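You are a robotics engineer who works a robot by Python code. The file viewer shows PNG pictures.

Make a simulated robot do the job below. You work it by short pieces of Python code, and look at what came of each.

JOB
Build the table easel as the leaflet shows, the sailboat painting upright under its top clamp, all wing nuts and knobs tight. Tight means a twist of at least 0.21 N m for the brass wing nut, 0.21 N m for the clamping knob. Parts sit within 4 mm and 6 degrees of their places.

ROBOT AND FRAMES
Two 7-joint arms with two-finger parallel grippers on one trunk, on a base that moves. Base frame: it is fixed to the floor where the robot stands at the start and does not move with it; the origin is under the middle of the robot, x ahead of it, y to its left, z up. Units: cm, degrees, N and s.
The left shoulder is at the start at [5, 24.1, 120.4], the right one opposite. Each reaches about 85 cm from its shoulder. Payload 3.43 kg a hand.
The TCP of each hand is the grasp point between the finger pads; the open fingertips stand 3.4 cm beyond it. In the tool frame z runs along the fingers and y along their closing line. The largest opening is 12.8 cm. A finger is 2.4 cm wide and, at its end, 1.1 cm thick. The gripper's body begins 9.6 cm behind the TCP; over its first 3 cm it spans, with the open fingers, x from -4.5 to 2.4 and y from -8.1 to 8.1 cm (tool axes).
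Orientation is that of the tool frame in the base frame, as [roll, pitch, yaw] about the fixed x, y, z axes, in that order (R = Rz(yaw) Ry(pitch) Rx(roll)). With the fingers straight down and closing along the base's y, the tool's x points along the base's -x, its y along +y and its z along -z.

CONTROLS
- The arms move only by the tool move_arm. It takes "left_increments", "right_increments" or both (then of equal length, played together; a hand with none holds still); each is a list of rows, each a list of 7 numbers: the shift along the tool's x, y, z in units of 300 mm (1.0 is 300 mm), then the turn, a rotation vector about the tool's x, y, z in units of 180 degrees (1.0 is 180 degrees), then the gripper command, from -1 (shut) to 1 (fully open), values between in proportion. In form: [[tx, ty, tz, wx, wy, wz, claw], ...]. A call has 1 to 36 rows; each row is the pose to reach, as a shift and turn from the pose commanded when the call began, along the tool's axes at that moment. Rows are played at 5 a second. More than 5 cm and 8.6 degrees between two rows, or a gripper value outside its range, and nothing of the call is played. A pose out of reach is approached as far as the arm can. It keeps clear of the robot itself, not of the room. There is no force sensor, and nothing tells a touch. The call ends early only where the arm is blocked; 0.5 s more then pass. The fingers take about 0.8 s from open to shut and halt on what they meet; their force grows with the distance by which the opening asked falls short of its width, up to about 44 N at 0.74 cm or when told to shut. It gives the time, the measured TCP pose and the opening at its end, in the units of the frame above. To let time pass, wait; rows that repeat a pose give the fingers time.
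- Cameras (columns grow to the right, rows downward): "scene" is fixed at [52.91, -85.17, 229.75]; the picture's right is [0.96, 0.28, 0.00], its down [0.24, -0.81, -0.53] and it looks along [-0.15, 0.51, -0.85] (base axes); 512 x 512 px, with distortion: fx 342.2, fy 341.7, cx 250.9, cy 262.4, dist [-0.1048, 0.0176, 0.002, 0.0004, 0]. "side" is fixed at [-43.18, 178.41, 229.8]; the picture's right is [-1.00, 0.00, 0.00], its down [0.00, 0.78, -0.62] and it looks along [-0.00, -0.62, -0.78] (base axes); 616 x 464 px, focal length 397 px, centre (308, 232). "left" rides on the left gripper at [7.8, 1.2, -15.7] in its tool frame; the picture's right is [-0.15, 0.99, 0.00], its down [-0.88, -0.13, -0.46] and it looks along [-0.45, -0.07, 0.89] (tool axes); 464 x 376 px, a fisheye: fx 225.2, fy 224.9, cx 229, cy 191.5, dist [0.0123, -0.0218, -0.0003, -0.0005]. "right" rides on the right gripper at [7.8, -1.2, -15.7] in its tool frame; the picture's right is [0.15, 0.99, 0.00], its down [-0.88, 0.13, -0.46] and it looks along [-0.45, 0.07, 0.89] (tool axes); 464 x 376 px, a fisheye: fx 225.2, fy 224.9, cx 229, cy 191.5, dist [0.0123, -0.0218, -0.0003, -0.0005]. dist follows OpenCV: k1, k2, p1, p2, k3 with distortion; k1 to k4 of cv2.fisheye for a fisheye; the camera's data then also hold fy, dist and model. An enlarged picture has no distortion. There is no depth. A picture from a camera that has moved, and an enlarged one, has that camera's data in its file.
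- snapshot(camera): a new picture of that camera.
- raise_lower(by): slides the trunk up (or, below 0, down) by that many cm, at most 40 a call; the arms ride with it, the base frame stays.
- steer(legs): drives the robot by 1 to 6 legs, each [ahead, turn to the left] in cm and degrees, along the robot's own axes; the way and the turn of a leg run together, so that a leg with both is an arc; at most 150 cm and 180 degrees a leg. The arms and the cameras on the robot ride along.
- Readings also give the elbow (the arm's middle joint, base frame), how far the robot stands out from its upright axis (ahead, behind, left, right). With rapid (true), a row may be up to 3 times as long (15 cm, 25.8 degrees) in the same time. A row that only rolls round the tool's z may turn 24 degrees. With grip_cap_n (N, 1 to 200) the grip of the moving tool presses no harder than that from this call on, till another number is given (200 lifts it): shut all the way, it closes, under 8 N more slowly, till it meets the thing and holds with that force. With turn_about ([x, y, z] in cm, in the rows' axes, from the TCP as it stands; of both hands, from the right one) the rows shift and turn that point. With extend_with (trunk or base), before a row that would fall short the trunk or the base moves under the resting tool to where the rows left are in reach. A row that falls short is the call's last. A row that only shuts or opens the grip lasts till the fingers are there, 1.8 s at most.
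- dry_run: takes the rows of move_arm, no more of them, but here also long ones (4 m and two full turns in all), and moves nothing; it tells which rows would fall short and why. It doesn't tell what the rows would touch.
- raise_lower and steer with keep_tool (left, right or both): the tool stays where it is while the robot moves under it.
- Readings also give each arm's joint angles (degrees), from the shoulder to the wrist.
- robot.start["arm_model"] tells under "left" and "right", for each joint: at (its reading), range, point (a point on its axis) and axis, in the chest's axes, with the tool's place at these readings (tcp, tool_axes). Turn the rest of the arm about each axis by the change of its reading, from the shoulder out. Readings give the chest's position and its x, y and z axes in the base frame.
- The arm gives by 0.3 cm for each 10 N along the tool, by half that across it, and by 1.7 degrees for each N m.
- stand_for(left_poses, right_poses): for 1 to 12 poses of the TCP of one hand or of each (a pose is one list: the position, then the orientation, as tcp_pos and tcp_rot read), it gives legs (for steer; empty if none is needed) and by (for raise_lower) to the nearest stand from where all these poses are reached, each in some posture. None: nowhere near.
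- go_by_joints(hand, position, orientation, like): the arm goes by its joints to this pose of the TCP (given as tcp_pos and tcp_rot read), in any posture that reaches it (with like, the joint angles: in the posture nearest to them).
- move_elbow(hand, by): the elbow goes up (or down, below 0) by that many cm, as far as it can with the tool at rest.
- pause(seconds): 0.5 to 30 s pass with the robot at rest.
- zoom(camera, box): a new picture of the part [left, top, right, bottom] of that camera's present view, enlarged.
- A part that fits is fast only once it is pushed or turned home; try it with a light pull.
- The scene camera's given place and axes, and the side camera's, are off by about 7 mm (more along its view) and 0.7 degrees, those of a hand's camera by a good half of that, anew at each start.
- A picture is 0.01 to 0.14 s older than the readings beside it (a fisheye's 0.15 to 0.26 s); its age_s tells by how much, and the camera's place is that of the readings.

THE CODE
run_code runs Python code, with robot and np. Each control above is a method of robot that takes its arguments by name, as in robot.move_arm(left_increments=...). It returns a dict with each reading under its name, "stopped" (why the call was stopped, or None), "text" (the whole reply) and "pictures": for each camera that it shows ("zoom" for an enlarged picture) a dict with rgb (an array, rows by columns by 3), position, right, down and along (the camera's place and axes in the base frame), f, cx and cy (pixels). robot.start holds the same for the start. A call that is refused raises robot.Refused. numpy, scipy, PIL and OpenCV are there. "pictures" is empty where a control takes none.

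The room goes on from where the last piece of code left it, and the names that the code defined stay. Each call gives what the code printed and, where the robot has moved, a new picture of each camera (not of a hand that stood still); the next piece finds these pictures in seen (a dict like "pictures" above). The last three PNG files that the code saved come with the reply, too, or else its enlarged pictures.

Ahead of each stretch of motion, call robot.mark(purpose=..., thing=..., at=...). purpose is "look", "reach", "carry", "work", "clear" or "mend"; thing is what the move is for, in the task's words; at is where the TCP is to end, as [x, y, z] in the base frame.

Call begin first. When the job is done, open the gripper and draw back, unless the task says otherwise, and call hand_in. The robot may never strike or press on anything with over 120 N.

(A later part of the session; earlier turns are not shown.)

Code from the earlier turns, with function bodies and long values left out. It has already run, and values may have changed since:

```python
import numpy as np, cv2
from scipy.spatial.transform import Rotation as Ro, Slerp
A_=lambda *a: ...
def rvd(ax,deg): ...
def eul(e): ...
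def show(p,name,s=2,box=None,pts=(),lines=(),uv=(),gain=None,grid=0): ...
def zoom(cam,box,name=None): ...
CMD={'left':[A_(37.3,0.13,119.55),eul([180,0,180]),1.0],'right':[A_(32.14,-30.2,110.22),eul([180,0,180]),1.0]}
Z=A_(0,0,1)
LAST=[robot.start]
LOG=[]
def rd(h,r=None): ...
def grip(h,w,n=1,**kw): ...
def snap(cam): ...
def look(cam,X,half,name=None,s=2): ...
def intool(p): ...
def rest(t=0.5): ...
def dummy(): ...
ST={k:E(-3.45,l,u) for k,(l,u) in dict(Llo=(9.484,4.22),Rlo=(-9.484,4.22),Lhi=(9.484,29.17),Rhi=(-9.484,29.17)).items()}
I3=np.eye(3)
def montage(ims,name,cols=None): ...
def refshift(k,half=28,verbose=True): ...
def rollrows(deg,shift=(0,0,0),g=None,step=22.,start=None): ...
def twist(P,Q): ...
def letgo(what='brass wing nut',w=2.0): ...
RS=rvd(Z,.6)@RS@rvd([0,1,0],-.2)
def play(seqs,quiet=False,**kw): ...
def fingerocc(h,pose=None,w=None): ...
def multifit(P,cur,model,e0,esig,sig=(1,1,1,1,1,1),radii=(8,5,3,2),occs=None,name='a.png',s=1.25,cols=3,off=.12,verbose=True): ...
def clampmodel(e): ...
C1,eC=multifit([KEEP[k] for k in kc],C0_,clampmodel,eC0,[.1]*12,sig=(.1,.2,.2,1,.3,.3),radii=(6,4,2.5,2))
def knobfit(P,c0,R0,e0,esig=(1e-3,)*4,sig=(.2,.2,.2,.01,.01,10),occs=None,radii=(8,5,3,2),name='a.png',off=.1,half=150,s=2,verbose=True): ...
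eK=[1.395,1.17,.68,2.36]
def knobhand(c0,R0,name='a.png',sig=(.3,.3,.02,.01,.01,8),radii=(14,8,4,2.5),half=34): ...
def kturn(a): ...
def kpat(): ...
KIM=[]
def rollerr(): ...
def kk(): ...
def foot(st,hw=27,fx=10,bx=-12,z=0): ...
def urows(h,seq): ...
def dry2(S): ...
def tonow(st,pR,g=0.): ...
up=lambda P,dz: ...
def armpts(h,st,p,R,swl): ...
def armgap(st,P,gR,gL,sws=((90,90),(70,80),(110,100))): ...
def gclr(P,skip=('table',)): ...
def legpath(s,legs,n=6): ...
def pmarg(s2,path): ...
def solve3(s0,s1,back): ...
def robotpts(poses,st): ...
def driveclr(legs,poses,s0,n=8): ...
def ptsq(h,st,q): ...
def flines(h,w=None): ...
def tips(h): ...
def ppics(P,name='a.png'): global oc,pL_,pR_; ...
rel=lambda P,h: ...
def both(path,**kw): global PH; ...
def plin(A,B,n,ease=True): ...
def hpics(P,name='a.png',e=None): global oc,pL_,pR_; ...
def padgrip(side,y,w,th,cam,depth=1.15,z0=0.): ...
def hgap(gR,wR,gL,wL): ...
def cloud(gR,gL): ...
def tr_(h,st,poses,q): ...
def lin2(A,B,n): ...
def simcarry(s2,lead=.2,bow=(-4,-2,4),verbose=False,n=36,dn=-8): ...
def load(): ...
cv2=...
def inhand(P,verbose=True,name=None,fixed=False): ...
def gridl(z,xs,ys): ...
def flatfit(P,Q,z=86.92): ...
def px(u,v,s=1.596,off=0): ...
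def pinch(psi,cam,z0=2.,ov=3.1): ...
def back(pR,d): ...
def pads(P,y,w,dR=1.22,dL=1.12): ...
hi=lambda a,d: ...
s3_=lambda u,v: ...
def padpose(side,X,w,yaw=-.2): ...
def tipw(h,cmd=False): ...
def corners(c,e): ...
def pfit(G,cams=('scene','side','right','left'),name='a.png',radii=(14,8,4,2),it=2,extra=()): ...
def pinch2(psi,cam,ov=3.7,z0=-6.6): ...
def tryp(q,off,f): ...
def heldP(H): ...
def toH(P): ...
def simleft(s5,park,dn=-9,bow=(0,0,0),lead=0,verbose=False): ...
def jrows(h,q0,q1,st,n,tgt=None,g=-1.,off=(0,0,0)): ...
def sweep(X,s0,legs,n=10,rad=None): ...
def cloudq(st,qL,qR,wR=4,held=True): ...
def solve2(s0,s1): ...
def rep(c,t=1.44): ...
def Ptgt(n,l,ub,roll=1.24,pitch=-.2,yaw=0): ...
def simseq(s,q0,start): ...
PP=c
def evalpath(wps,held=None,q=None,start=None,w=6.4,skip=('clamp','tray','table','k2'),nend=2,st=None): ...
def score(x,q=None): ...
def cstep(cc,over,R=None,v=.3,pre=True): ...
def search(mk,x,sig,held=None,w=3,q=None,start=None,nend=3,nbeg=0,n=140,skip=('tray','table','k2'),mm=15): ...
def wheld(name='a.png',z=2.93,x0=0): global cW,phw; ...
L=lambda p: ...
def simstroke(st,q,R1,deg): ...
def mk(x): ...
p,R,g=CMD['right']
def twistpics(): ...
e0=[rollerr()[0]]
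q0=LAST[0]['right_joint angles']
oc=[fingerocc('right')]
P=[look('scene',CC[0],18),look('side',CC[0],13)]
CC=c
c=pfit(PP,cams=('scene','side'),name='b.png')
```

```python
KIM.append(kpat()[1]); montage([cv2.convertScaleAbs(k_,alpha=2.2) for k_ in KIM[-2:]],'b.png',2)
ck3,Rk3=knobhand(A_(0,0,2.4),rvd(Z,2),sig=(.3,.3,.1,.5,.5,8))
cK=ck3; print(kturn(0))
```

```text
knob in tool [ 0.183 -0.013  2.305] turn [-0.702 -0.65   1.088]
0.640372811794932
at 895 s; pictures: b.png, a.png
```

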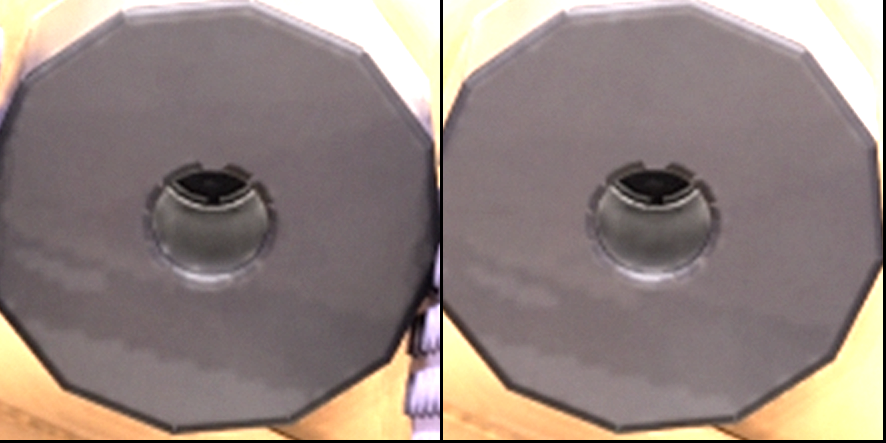

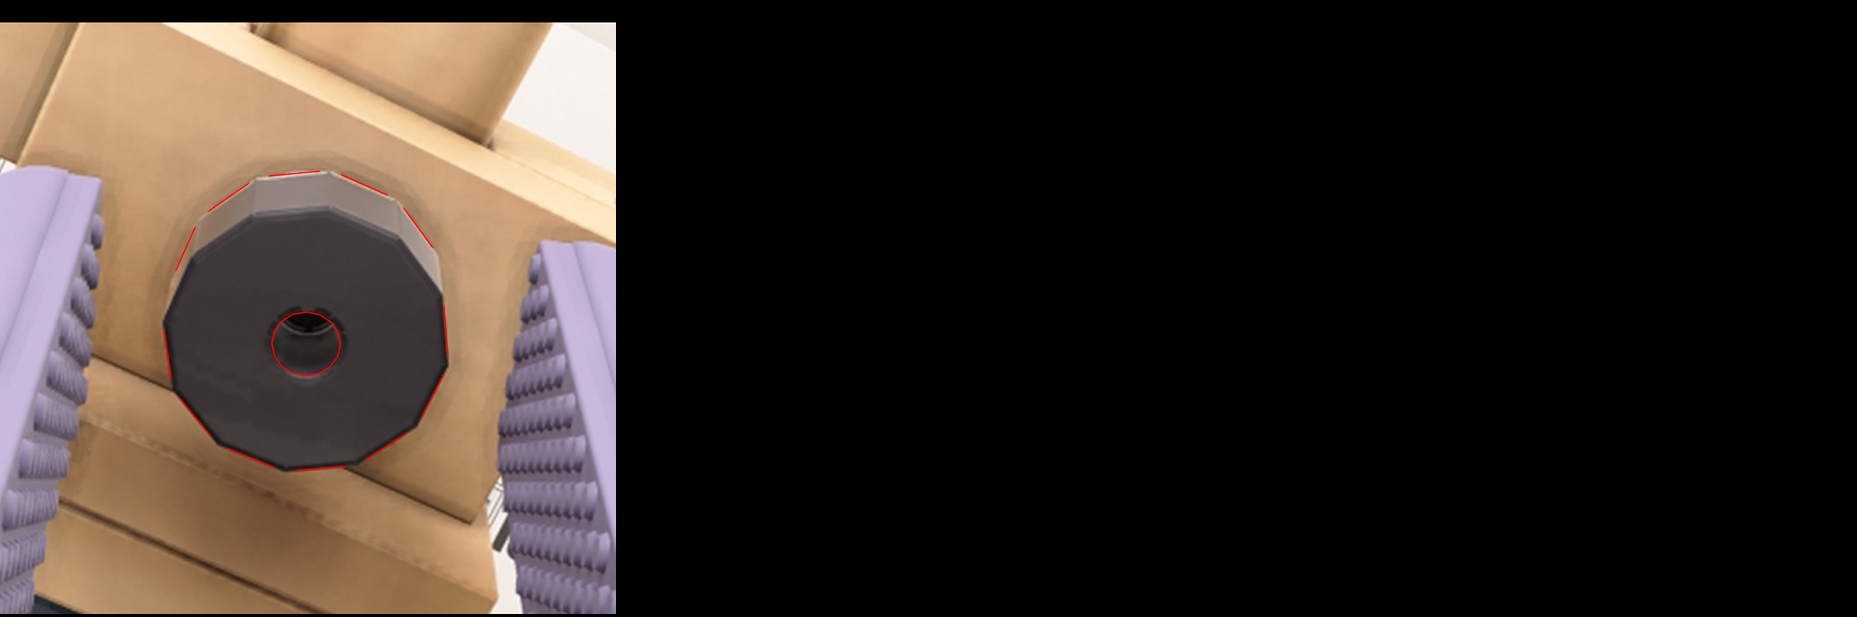

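```python
robot.mark(purpose='work',thing='clamping knob',at=CMD['right'][0].round(1).tolist())
p,R,g=CMD['right']; R2=R@rvd(Z,15.5)
r=play({'right':[(p,R2,g),(p,R2,-1.)]},grip_cap_n=36); rest(.5)
b0=rollerr()[0]; print('closed',b0,kturn(0),LAST[0]['right_gripper_width'])
r=play({'right':rollrows(5,step=2.5)}); rest(.5)
print(rollerr(),kturn(0),LAST[0]['right_gripper_width']); refshift('Ctop')
```

```text
right t 896.1 pos [ 56.6  -15.6  122.61] err(tool) [-0.11  -0.021 -0.067] [ 0.13 -0.06 -0.03] w 2.58 q [ 116   16 -112   91   40  -94  -78] chest z 120.98
closed [ 0.13 -0.06 -0.03] 15.145442974635175 2.58
right t 897.3 pos [ 56.6  -15.6  122.61] err(tool) [-0.111 -0.012 -0.067] [ 0.06 -0.   -0.24] w 2.53 q [ 116   17 -111   91   39  -95  -74] chest z 120.98
(array([ 0.06,  0.  , -0.21]), array([-0.11, -0.01, -0.07])) 10.003081726120467 2.53
Ctop shift (n,l,u) [-0.142  0.014 -0.012] [0.98, 0.98] 0.1
at 898 s; pictures: scene, right, side, 2784_zoom.png, 2785_zoom.png, 2786_zoom.png
```

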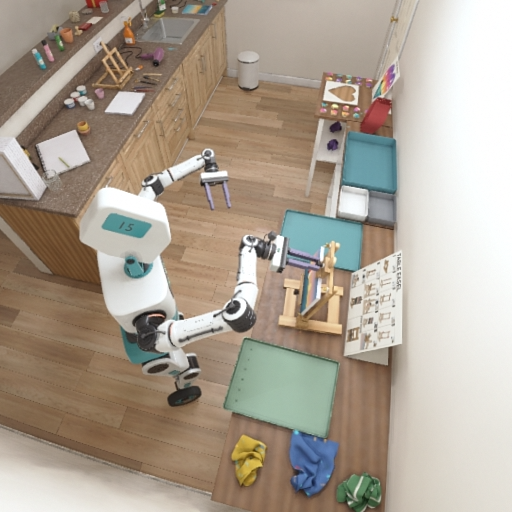

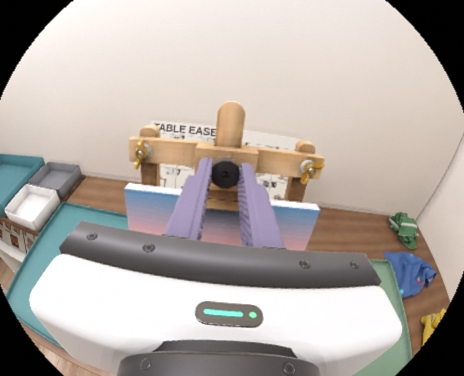

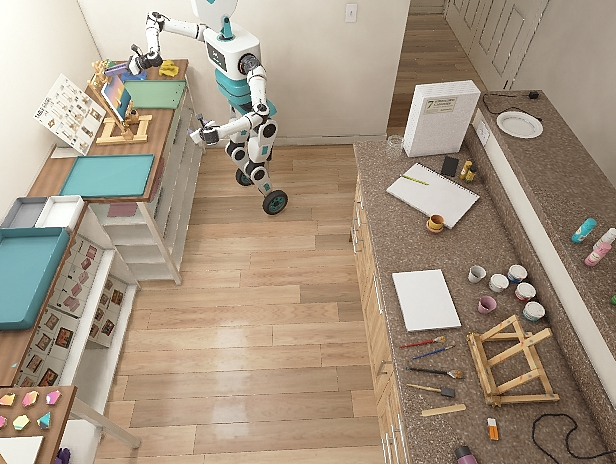

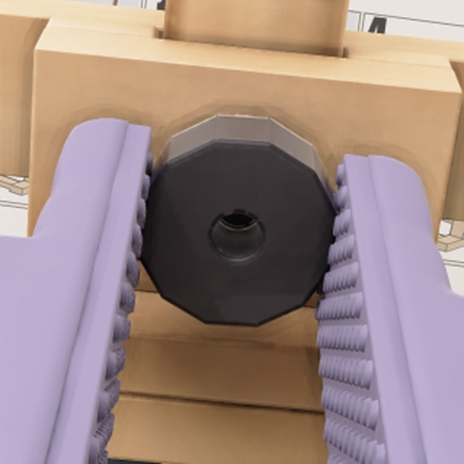

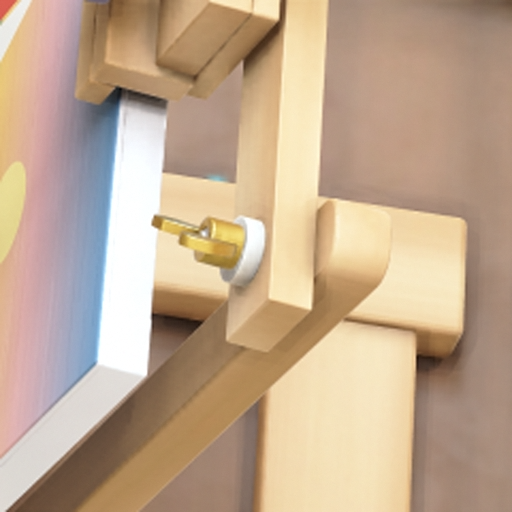

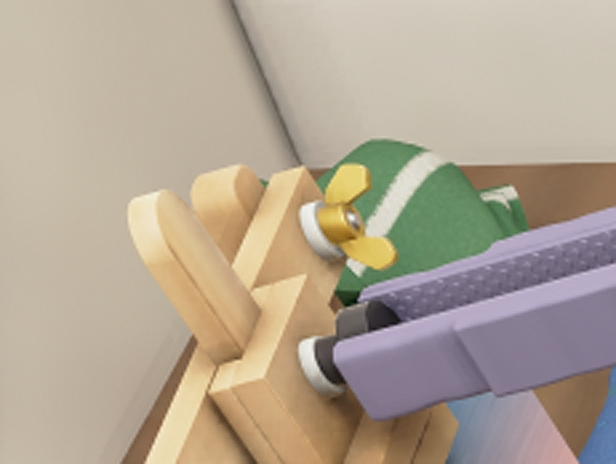

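```python
for i in range(3):
    r=play({'right':rollrows(4,step=4)},quiet=True); e1=rollerr()[0]; rest(.5); e2=rollerr()[0]
    print(i,e1,e2,round(kturn(0),1),LAST[0]['right_gripper_width'])
    if e2[2]<-.8: break
refshift('Ctop'); dummy()
```

```text
0 [ 0.05  0.03 -0.74] [ 0.07  0.11 -0.56] 8.2 2.5
1 [-0.04 -0.16 -0.91] [-0.1   0.06 -0.77] 6.9 2.5
2 [-0.12 -0.03 -0.42] [-0.12 -0.01 -0.39] 6.3 2.52
Ctop shift (n,l,u) [-0.171  0.016 -0.016] [0.99, 0.99] 0.0
at 901 s; pictures: scene, right, side, a.png
```

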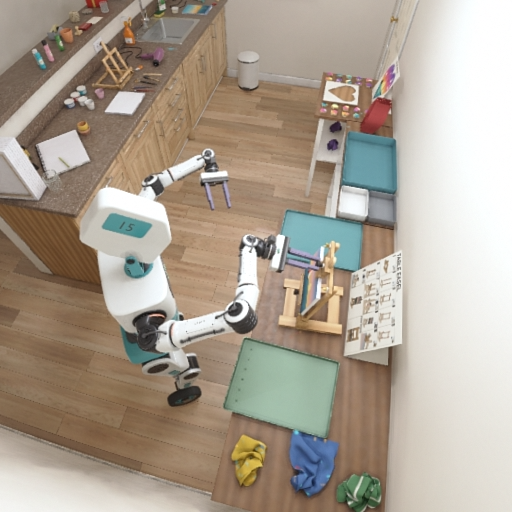

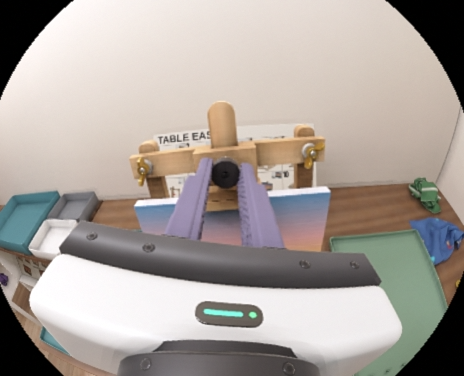

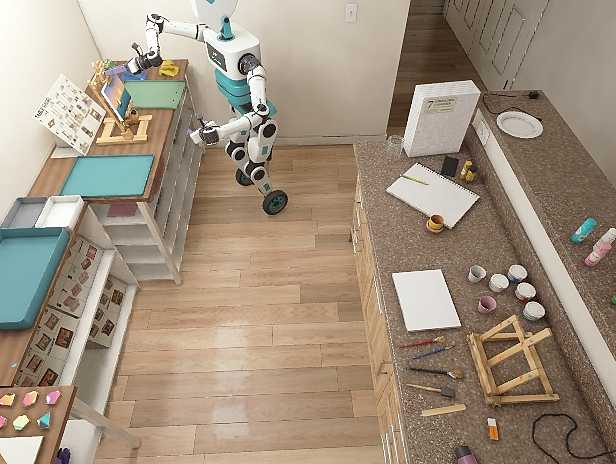

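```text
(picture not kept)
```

```python
print(rollerr(),[rollerr()[0][2] for _ in range(1)])
oc=[fingerocc('right')]
P=[look('scene',CC[0],18),look('side',CC[0],13)]
c,_=multifit(P,CC,clampmodel,eC,[.001]*len(eC),sig=(.3,.3,.3,2,2,2),occs=[oc]*2,radii=(8,5,3,2),name='a.png',s=1.6,cols=2,verbose=False)
print(RS.T@(c[0]-ST['Chi']),np.degrees(Ro.from_matrix(RS.T@c[1]).as_rotvec()))
p=look('right',CC[0],60); show(p,'b.png',2)
for cm,r in LOG[-9:]:
    R=eul(*r['right_tcp_rot']) if False else Ro.from_euler('xyz',r['right_tcp_rot'],degrees=True).as_matrix()
    print(r['clock'],r['right_gripper_width'],r['right_joint angles'],np.degrees(Ro.from_matrix(cm['right'][1].T@R).as_rotvec()).round(2))
```

```text
(array([-0.12, -0.01, -0.39]), array([-0.27, -0.19, -0.08])) [np.float64(-0.39)]
[ 1.548 -0.002 -0.108] [-0.111 -0.294 -0.1  ]
890.8 2.75 [119.1, 15.5, -115.9, 91.0, 42.7, -92.4, -96.5] [ 0.07  0.   -0.34]
892.5 2.69 [119.6, 15.1, -116.5, 91.0, 43.3, -92.2, -93.9] [-0.18  0.02 -0.64]
893.5 2.73 [119.3, 15.3, -116.0, 91.1, 42.9, -92.5, -91.9] [-0.13  0.06 -0.89]
894.5 4.21 [119.2, 15.5, -115.9, 91.0, 42.8, -92.3, -91.5] [-0.04 -0.03 -0.22]
896.1 2.58 [116.5, 16.5, -112.3, 91.0, 40.0, -94.2, -77.9] [ 0.13 -0.06 -0.03]
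897.3 2.53 [115.7, 16.8, -111.3, 91.0, 39.0, -94.8, -73.7] [ 0.06 -0.   -0.24]
898.3 2.51 [115.1, 17.1, -110.4, 91.1, 38.3, -95.2, -70.7] [ 0.05  0.03 -0.74]
899.3 2.5 [114.4, 17.2, -109.4, 90.7, 37.9, -95.6, -67.7] [-0.04 -0.16 -0.91]
901.0 2.52 [113.6, 17.4, -108.3, 90.9, 37.0, -96.3, -63.7] [-0.12 -0.03 -0.42]
at 901 s; pictures: a.png, b.png
```

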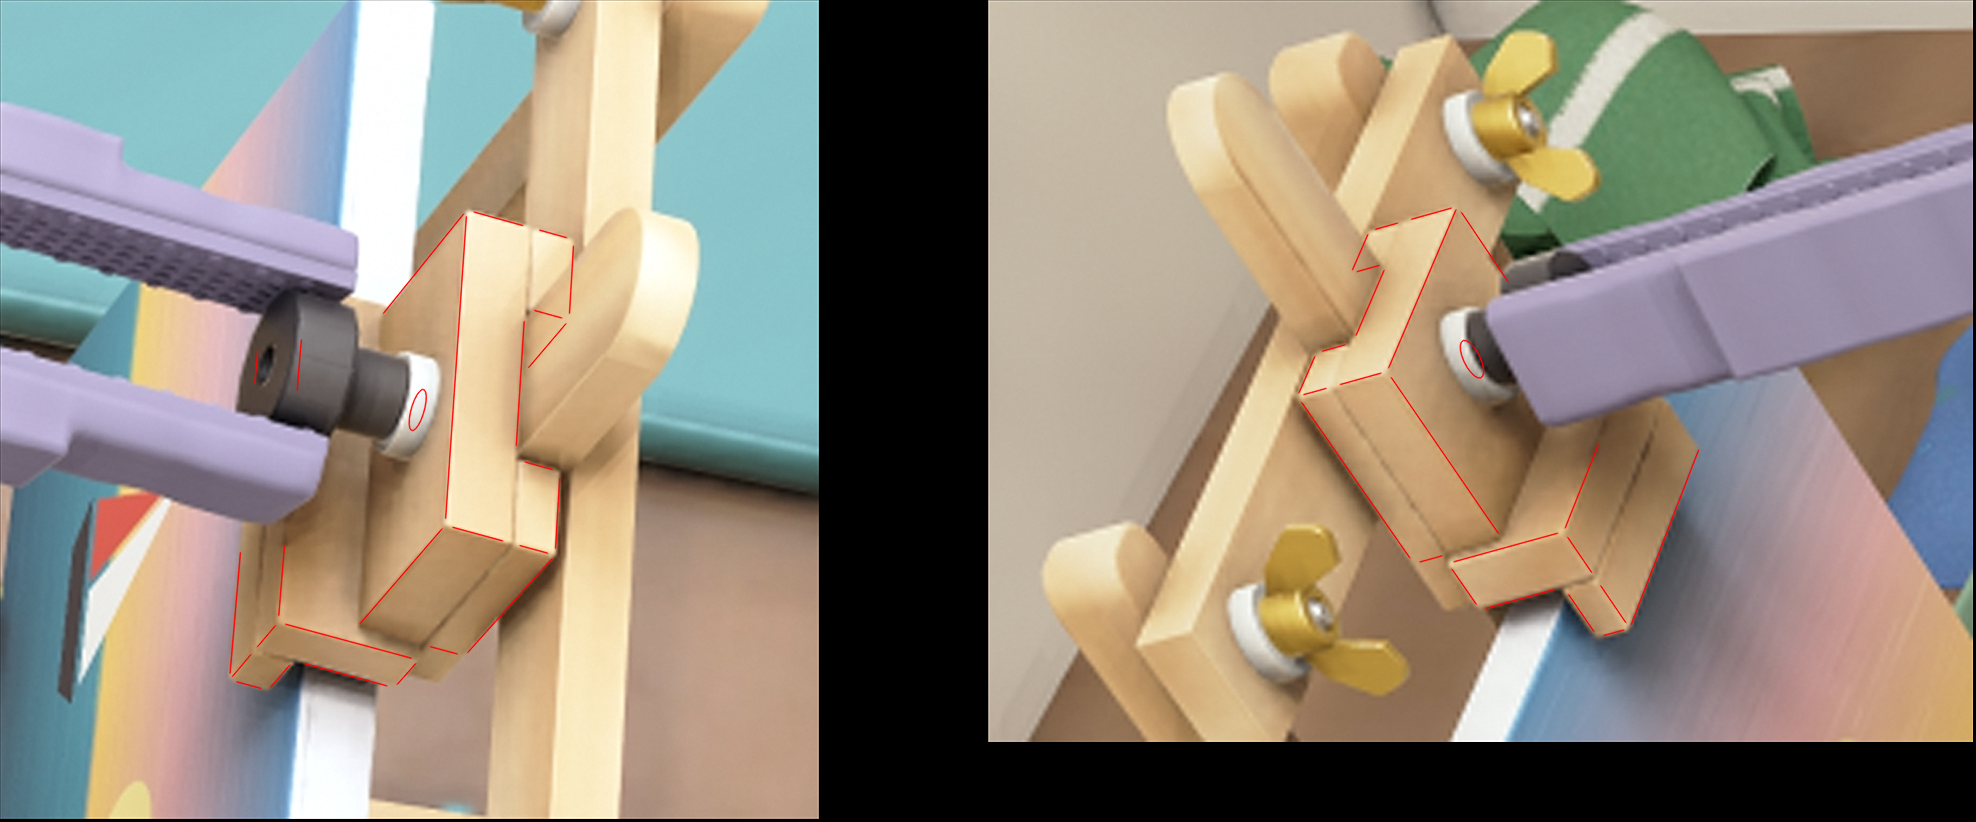

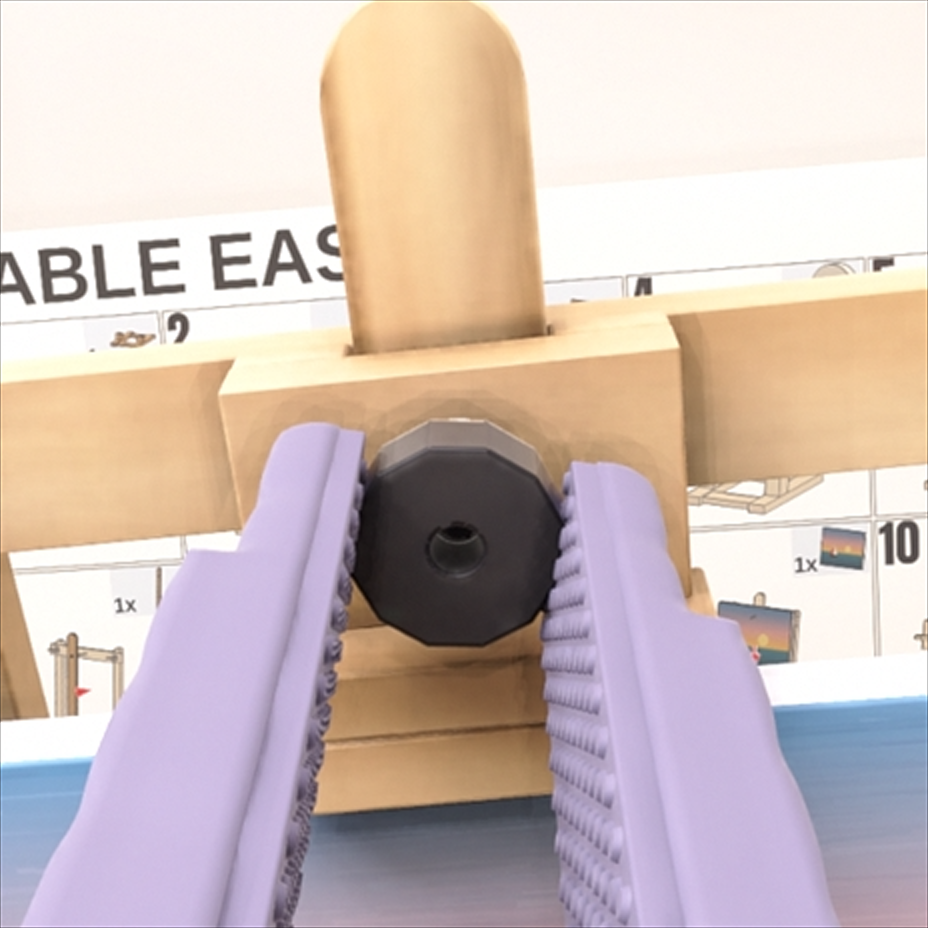

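```python
for a0 in (6,-2):
    ck4,Rk4=knobhand(A_(0.3,0,2.35),rvd(Z,a0),sig=(.3,.3,.1,.5,.5,8),name='a.png' if a0==6 else 'b.png')
cK=ck4; print(kturn(0))
montage([cv2.convertScaleAbs(k_,alpha=2.2) for k_ in (KIM[-1],kpat()[1])],'c.png',2)
```

```text
knob in tool [ 0.17  -0.012  2.334] turn [-0.032 -0.823  7.797]
knob in tool [ 0.164 -0.01   2.346] turn [ 0.425 -0.946  7.791]
6.338524851997618
at 901 s; pictures: a.png, b.png, c.png
```

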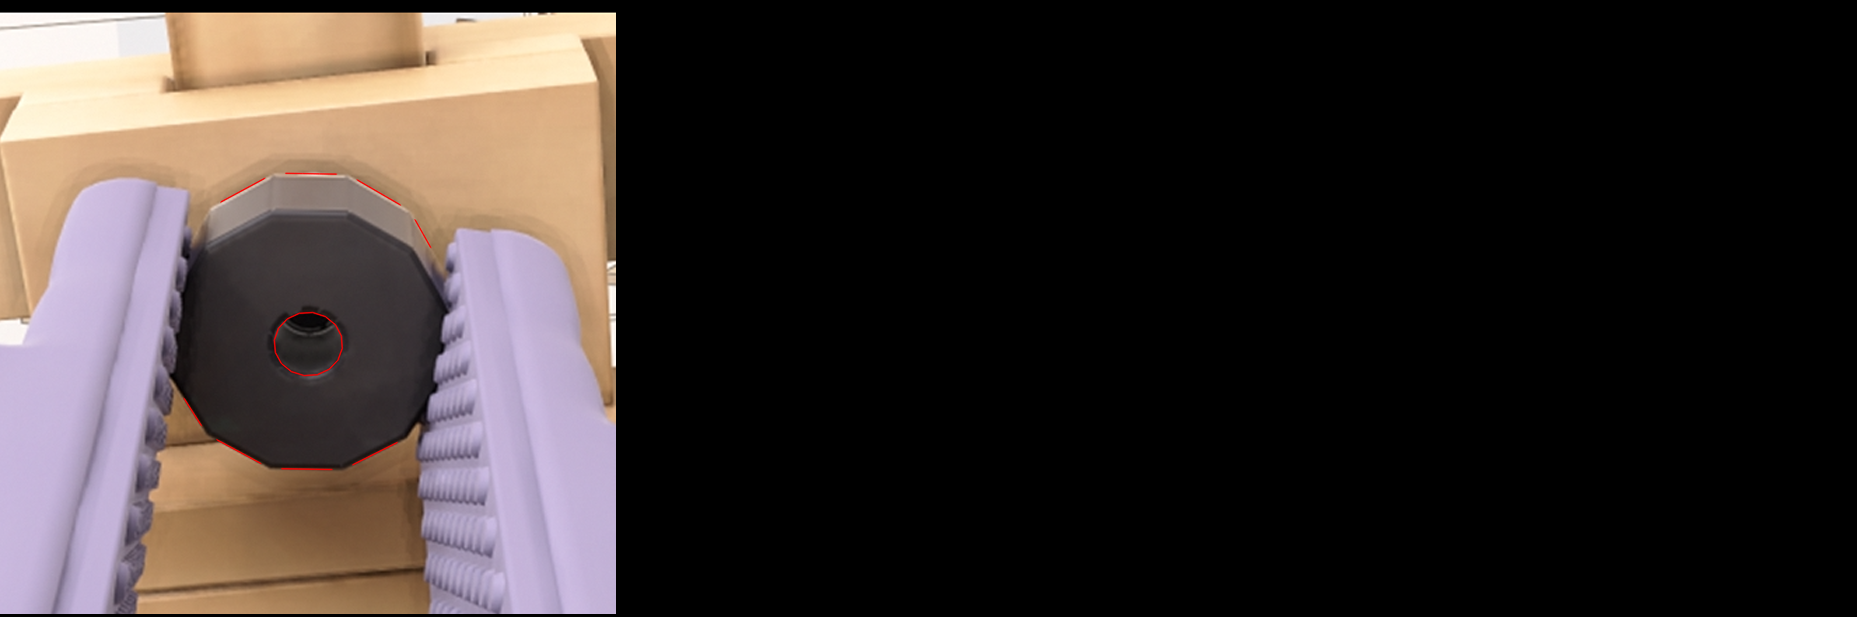

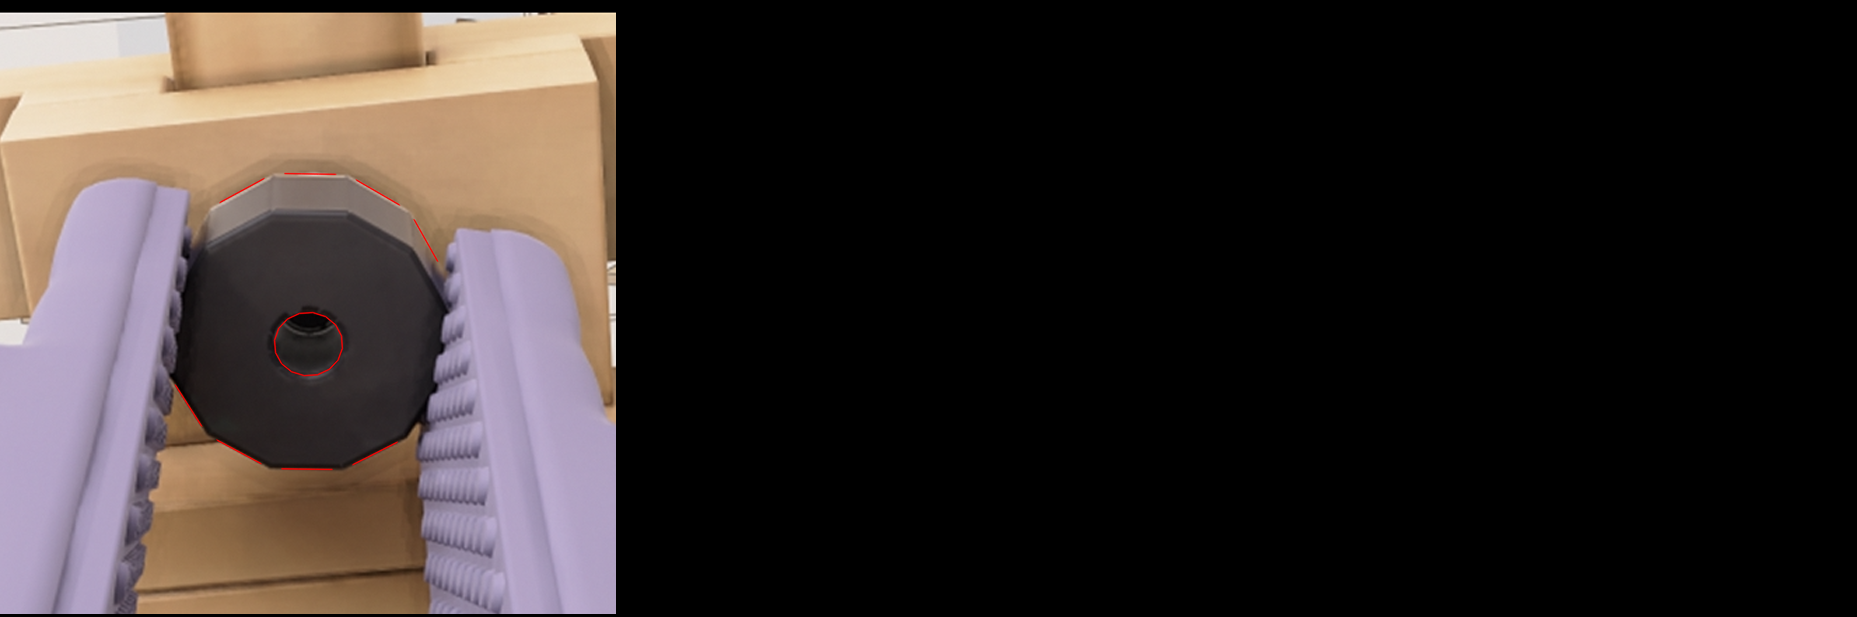

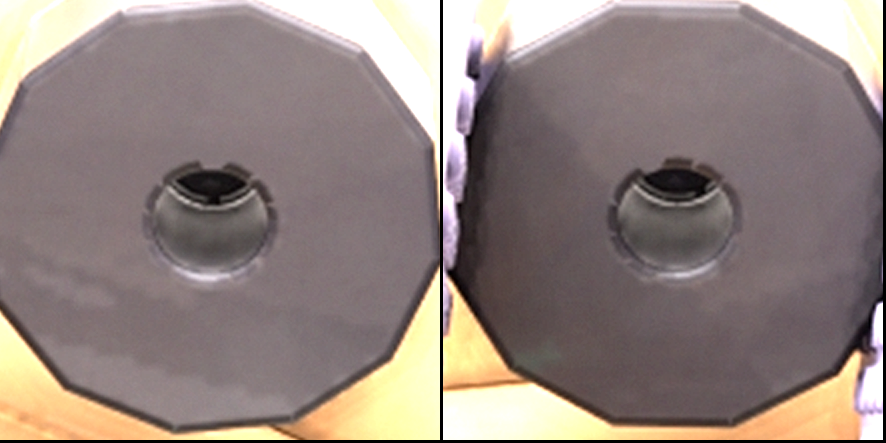

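```python
def twistpics(): return [zoom('right',bx) for bx in ([12,180,102,250],[340,170,440,260])]
P1=twistpics(); E1=[zoom('right',bx) for bx in ([125,110,215,200],[240,110,330,200])]
q0=LAST[0]['right_joint angles']; e0=rollerr()
tw=letgo('clamping knob',w=4.2); print('before',e0,'after',rollerr(),q0,LAST[0]['right_joint angles']); refshift('Ctop')
twist(E1,[zoom('right',bx) for bx in ([125,110,215,200],[240,110,330,200])])
ck5,Rk5=knobhand(ck4,Rk4,sig=(.3,.3,.1,.5,.5,8))
```

```text
right t 903.1 pos [ 56.6  -15.57 122.65] err(tool) [-0.08  -0.027 -0.073] [ 0.21 -0.   -0.12] w 4.21 q [ 114   18 -108   91   37  -96  -64] chest z 121.07
turn (tool, deg) [0.055 0.126 0.169] 313 mad 0.44 -> N m 0.1
before (array([-0.12, -0.01, -0.39]), array([-0.27, -0.19, -0.08])) after (array([ 0.21, -0.  , -0.12]), array([-0.09, -0.02, -0.08])) [113.6, 17.4, -108.3, 90.9, 37.0, -96.3, -63.7] [113.6, 17.5, -108.3, 90.9, 36.8, -96.3, -63.5]
Ctop shift (n,l,u) [-0.019 -0.001  0.005] [0.98, 0.99] 0.1
turn (tool, deg) [0.02  0.125 0.292] 380 mad 1.15 -> N m 0.17
knob in tool [ 0.136 -0.005  2.515] turn [-0.129 -0.998  7.463]
at 904 s; pictures: scene, right, side, a.png
```

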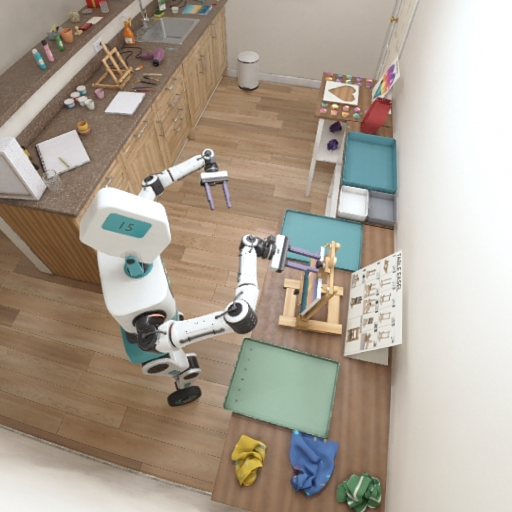

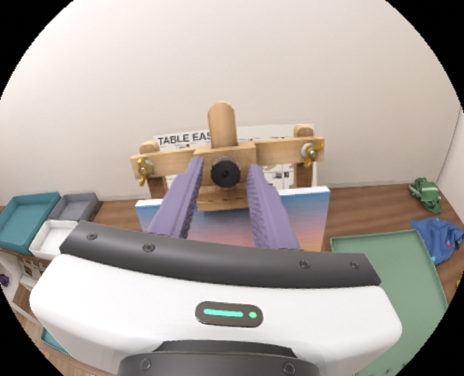

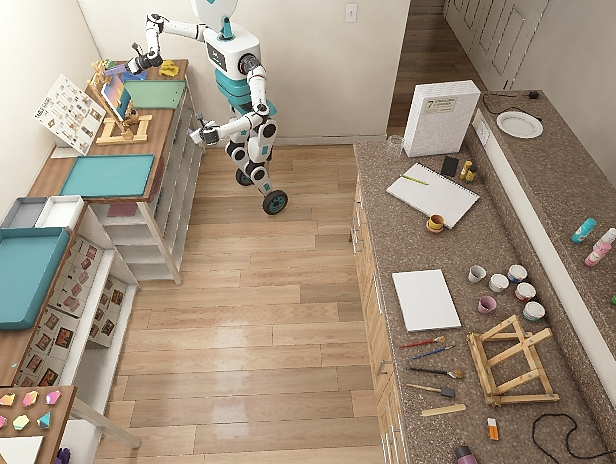

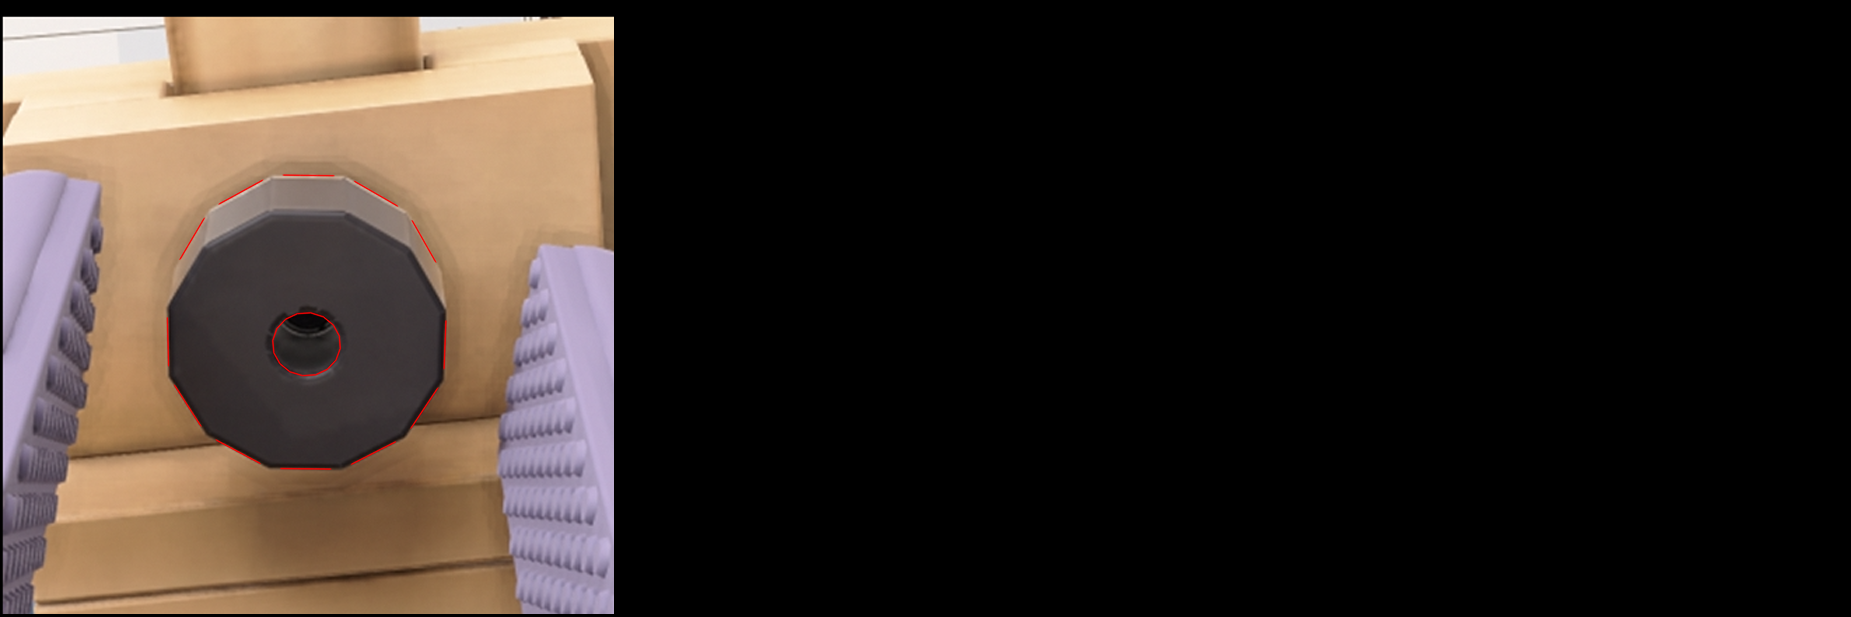

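```python
robot.mark(purpose='work',thing='clamping knob',at=CMD['right'][0].round(1).tolist())
def kang():
    pT,RT=rd('right'); q=intool(look('right',pT+RT@ck5,34)); oc=[fingerocc('right',(np.zeros(3),I3))]
    best_=None
    c,R,_=knobfit([q],ck5,rvd(Z,kturn(0)),eK,sig=(.3,.3,.1,.5,.5,8),occs=[oc],radii=(14,8,4,2.5),name=None,off=0,verbose=False)
    a=np.degrees(Ro.from_matrix(R).as_rotvec())[2]; h=np.degrees(Ro.from_matrix(Rref.T@RT).as_rotvec())[2]
    return round(a,2),round(h,2),round(a+h,2)
Rref=rd('right')[1]; cK=ck5; print('open',kang(),rollerr())
grip('right',0,grip_cap_n=30); rest(.5); print('closed',kang(),rollerr(),LAST[0]['right_gripper_width'])
for i in range(2):
    r=play({'right':rollrows(2.5,step=2.5)},quiet=True); e1=rollerr()[0]; rest(.5); e2=rollerr()
    print(i,e1,e2,kang(),LAST[0]['right_gripper_width'])
refshift('Ctop'); dummy()
```

```text
open (np.float64(7.43), np.float64(0.0), np.float64(7.43)) (array([ 0.21, -0.  , -0.12]), array([-0.09, -0.02, -0.08]))
right t 905.3 pos [ 56.59 -15.58 122.64] err(tool) [-0.09  -0.015 -0.081] [ 0.21 -0.   -0.12] w 2.52 q [ 114   18 -108   91   37  -96  -64] chest z 121.07
closed (np.float64(7.69), np.float64(0.0), np.float64(7.69)) (array([ 0.21, -0.  , -0.12]), array([-0.09, -0.02, -0.08])) 2.52
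0 [-0.17  0.3  -1.05] (array([-0.05,  0.19, -0.75]), array([-0.1 , -0.01, -0.06])) (np.float64(6.9), np.float64(1.86), np.float64(8.76)) 2.52
1 [ 0.02  0.28 -1.07] (array([ 0.15,  0.23, -0.73]), array([-0.1 ,  0.04, -0.09])) (np.float64(6.46), np.float64(4.38), np.float64(10.84)) 2.53
Ctop shift (n,l,u) [-0.033 -0.027 -0.003] [0.98, 0.98] 0.2
at 908 s; pictures: scene, right, side, a.png
```

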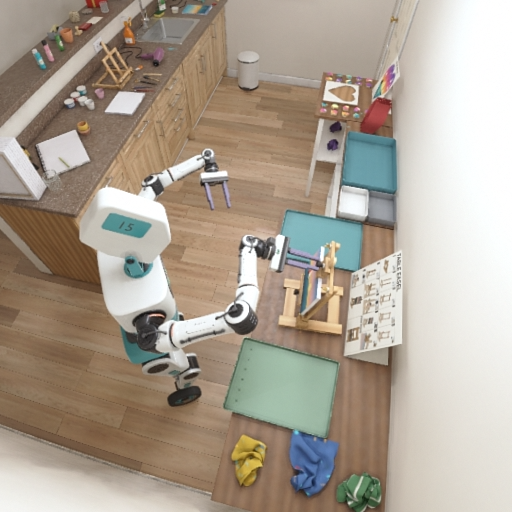

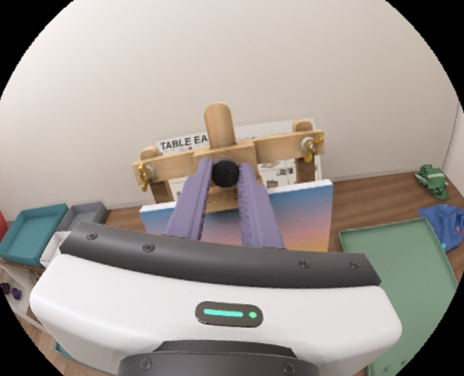

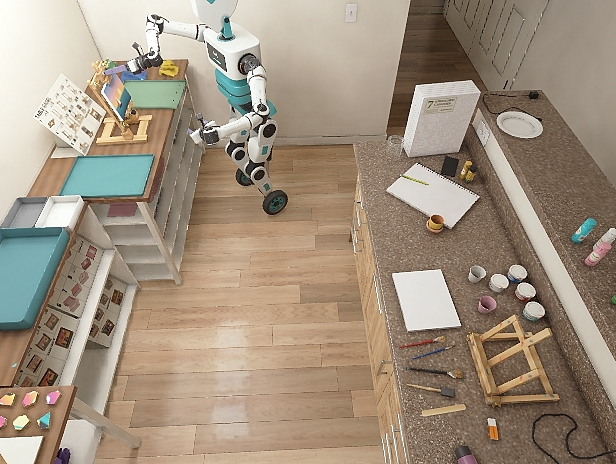

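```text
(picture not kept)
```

```python
def twistpics(): return [zoom('right',bx) for bx in ([12,195,102,265],[345,160,445,250])]
q0=LAST[0]['right_joint angles']; e0=rollerr()
tw=letgo('clamping knob',w=4.2); print('before',e0,'after',rollerr(),q0,LAST[0]['right_joint angles']); refshift('Ctop'); print(kang())
p=look('scene',A_(58,-52,86),68); show(p,'a.png',2)
```

```text
right t 909.1 pos [ 56.55 -15.6  122.74] err(tool) [-0.002 -0.022 -0.144] [ 0.1   0.14 -0.19] w 4.24 q [ 113   18 -107   91   36  -97  -59] chest z 121.07
turn (tool, deg) [ 0.031 -0.068  0.541] 238 mad 0.18 -> N m 0.32
before (array([ 0.15,  0.23, -0.73]), array([-0.1 ,  0.04, -0.09])) after (array([ 0.1 ,  0.14, -0.19]), array([ 0.01, -0.03, -0.15])) [112.7, 17.9, -107.3, 91.2, 35.7, -96.8, -59.6] [112.7, 18.1, -107.2, 91.3, 35.6, -96.8, -59.2]
Ctop shift (n,l,u) [-0.026  0.002 -0.007] [0.99, 0.98] 0.1
(np.float64(5.86), np.float64(4.93), np.float64(10.79))
at 910 s; pictures: scene, right, side, a.png
```

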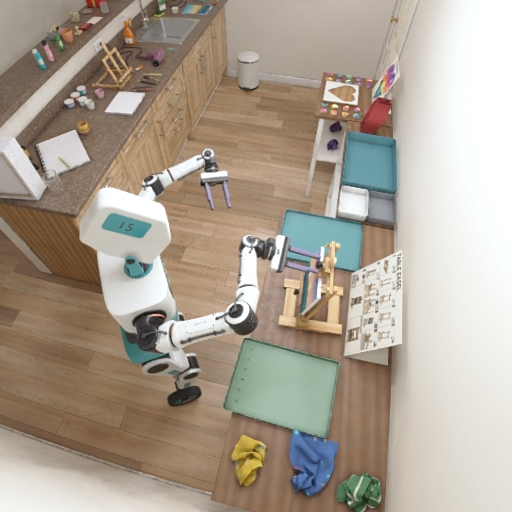

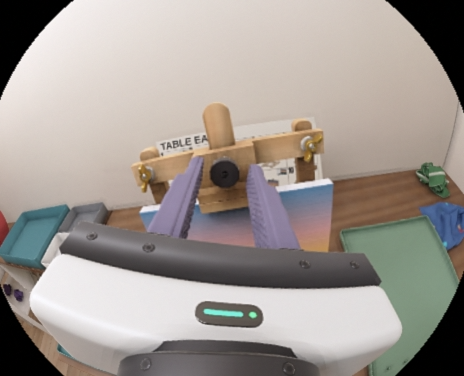

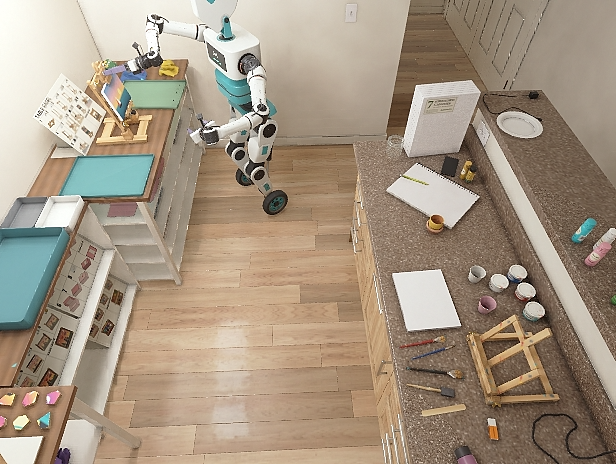

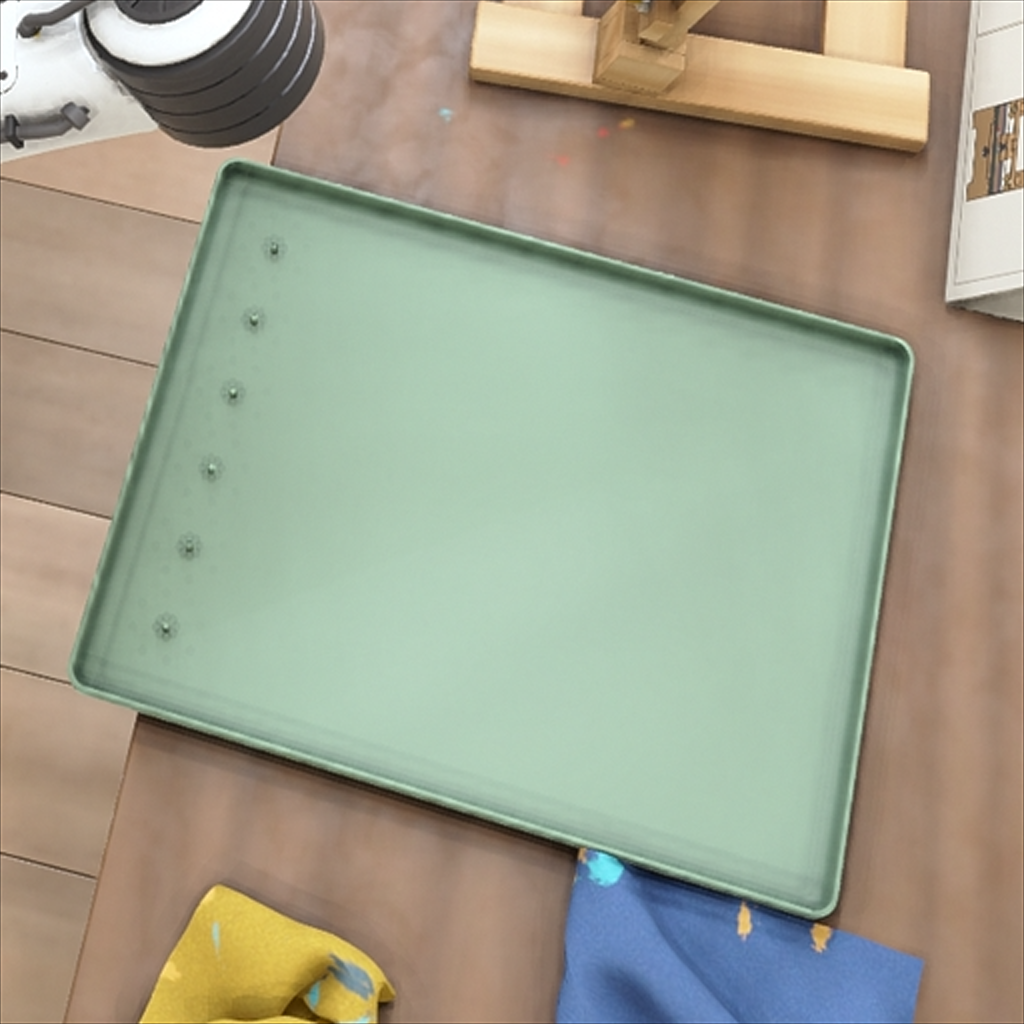

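```python
s0=robot.start['pictures']['scene']; s1=snap('scene')
from PIL import Image
a=np.asarray(s0['rgb'])[325:512,205:405]; b=np.asarray(s1['rgb'])[325:512,205:405]
A=cv2.resize(a,None,fx=4.8,fy=4.8,interpolation=cv2.INTER_CUBIC); B=cv2.resize(b,None,fx=4.8,fy=4.8,interpolation=cv2.INTER_CUBIC)
Image.fromarray(np.hstack([A,B]).astype(np.uint8)).save('a.png')
p=look('scene',A_(72,-69,86),26); show(p,'b.png',2)
p=look('right',A_(72,-69,86),30); show(p,'c.png',2)
```

```text
at 910 s; pictures: a.png, b.png, c.png
```

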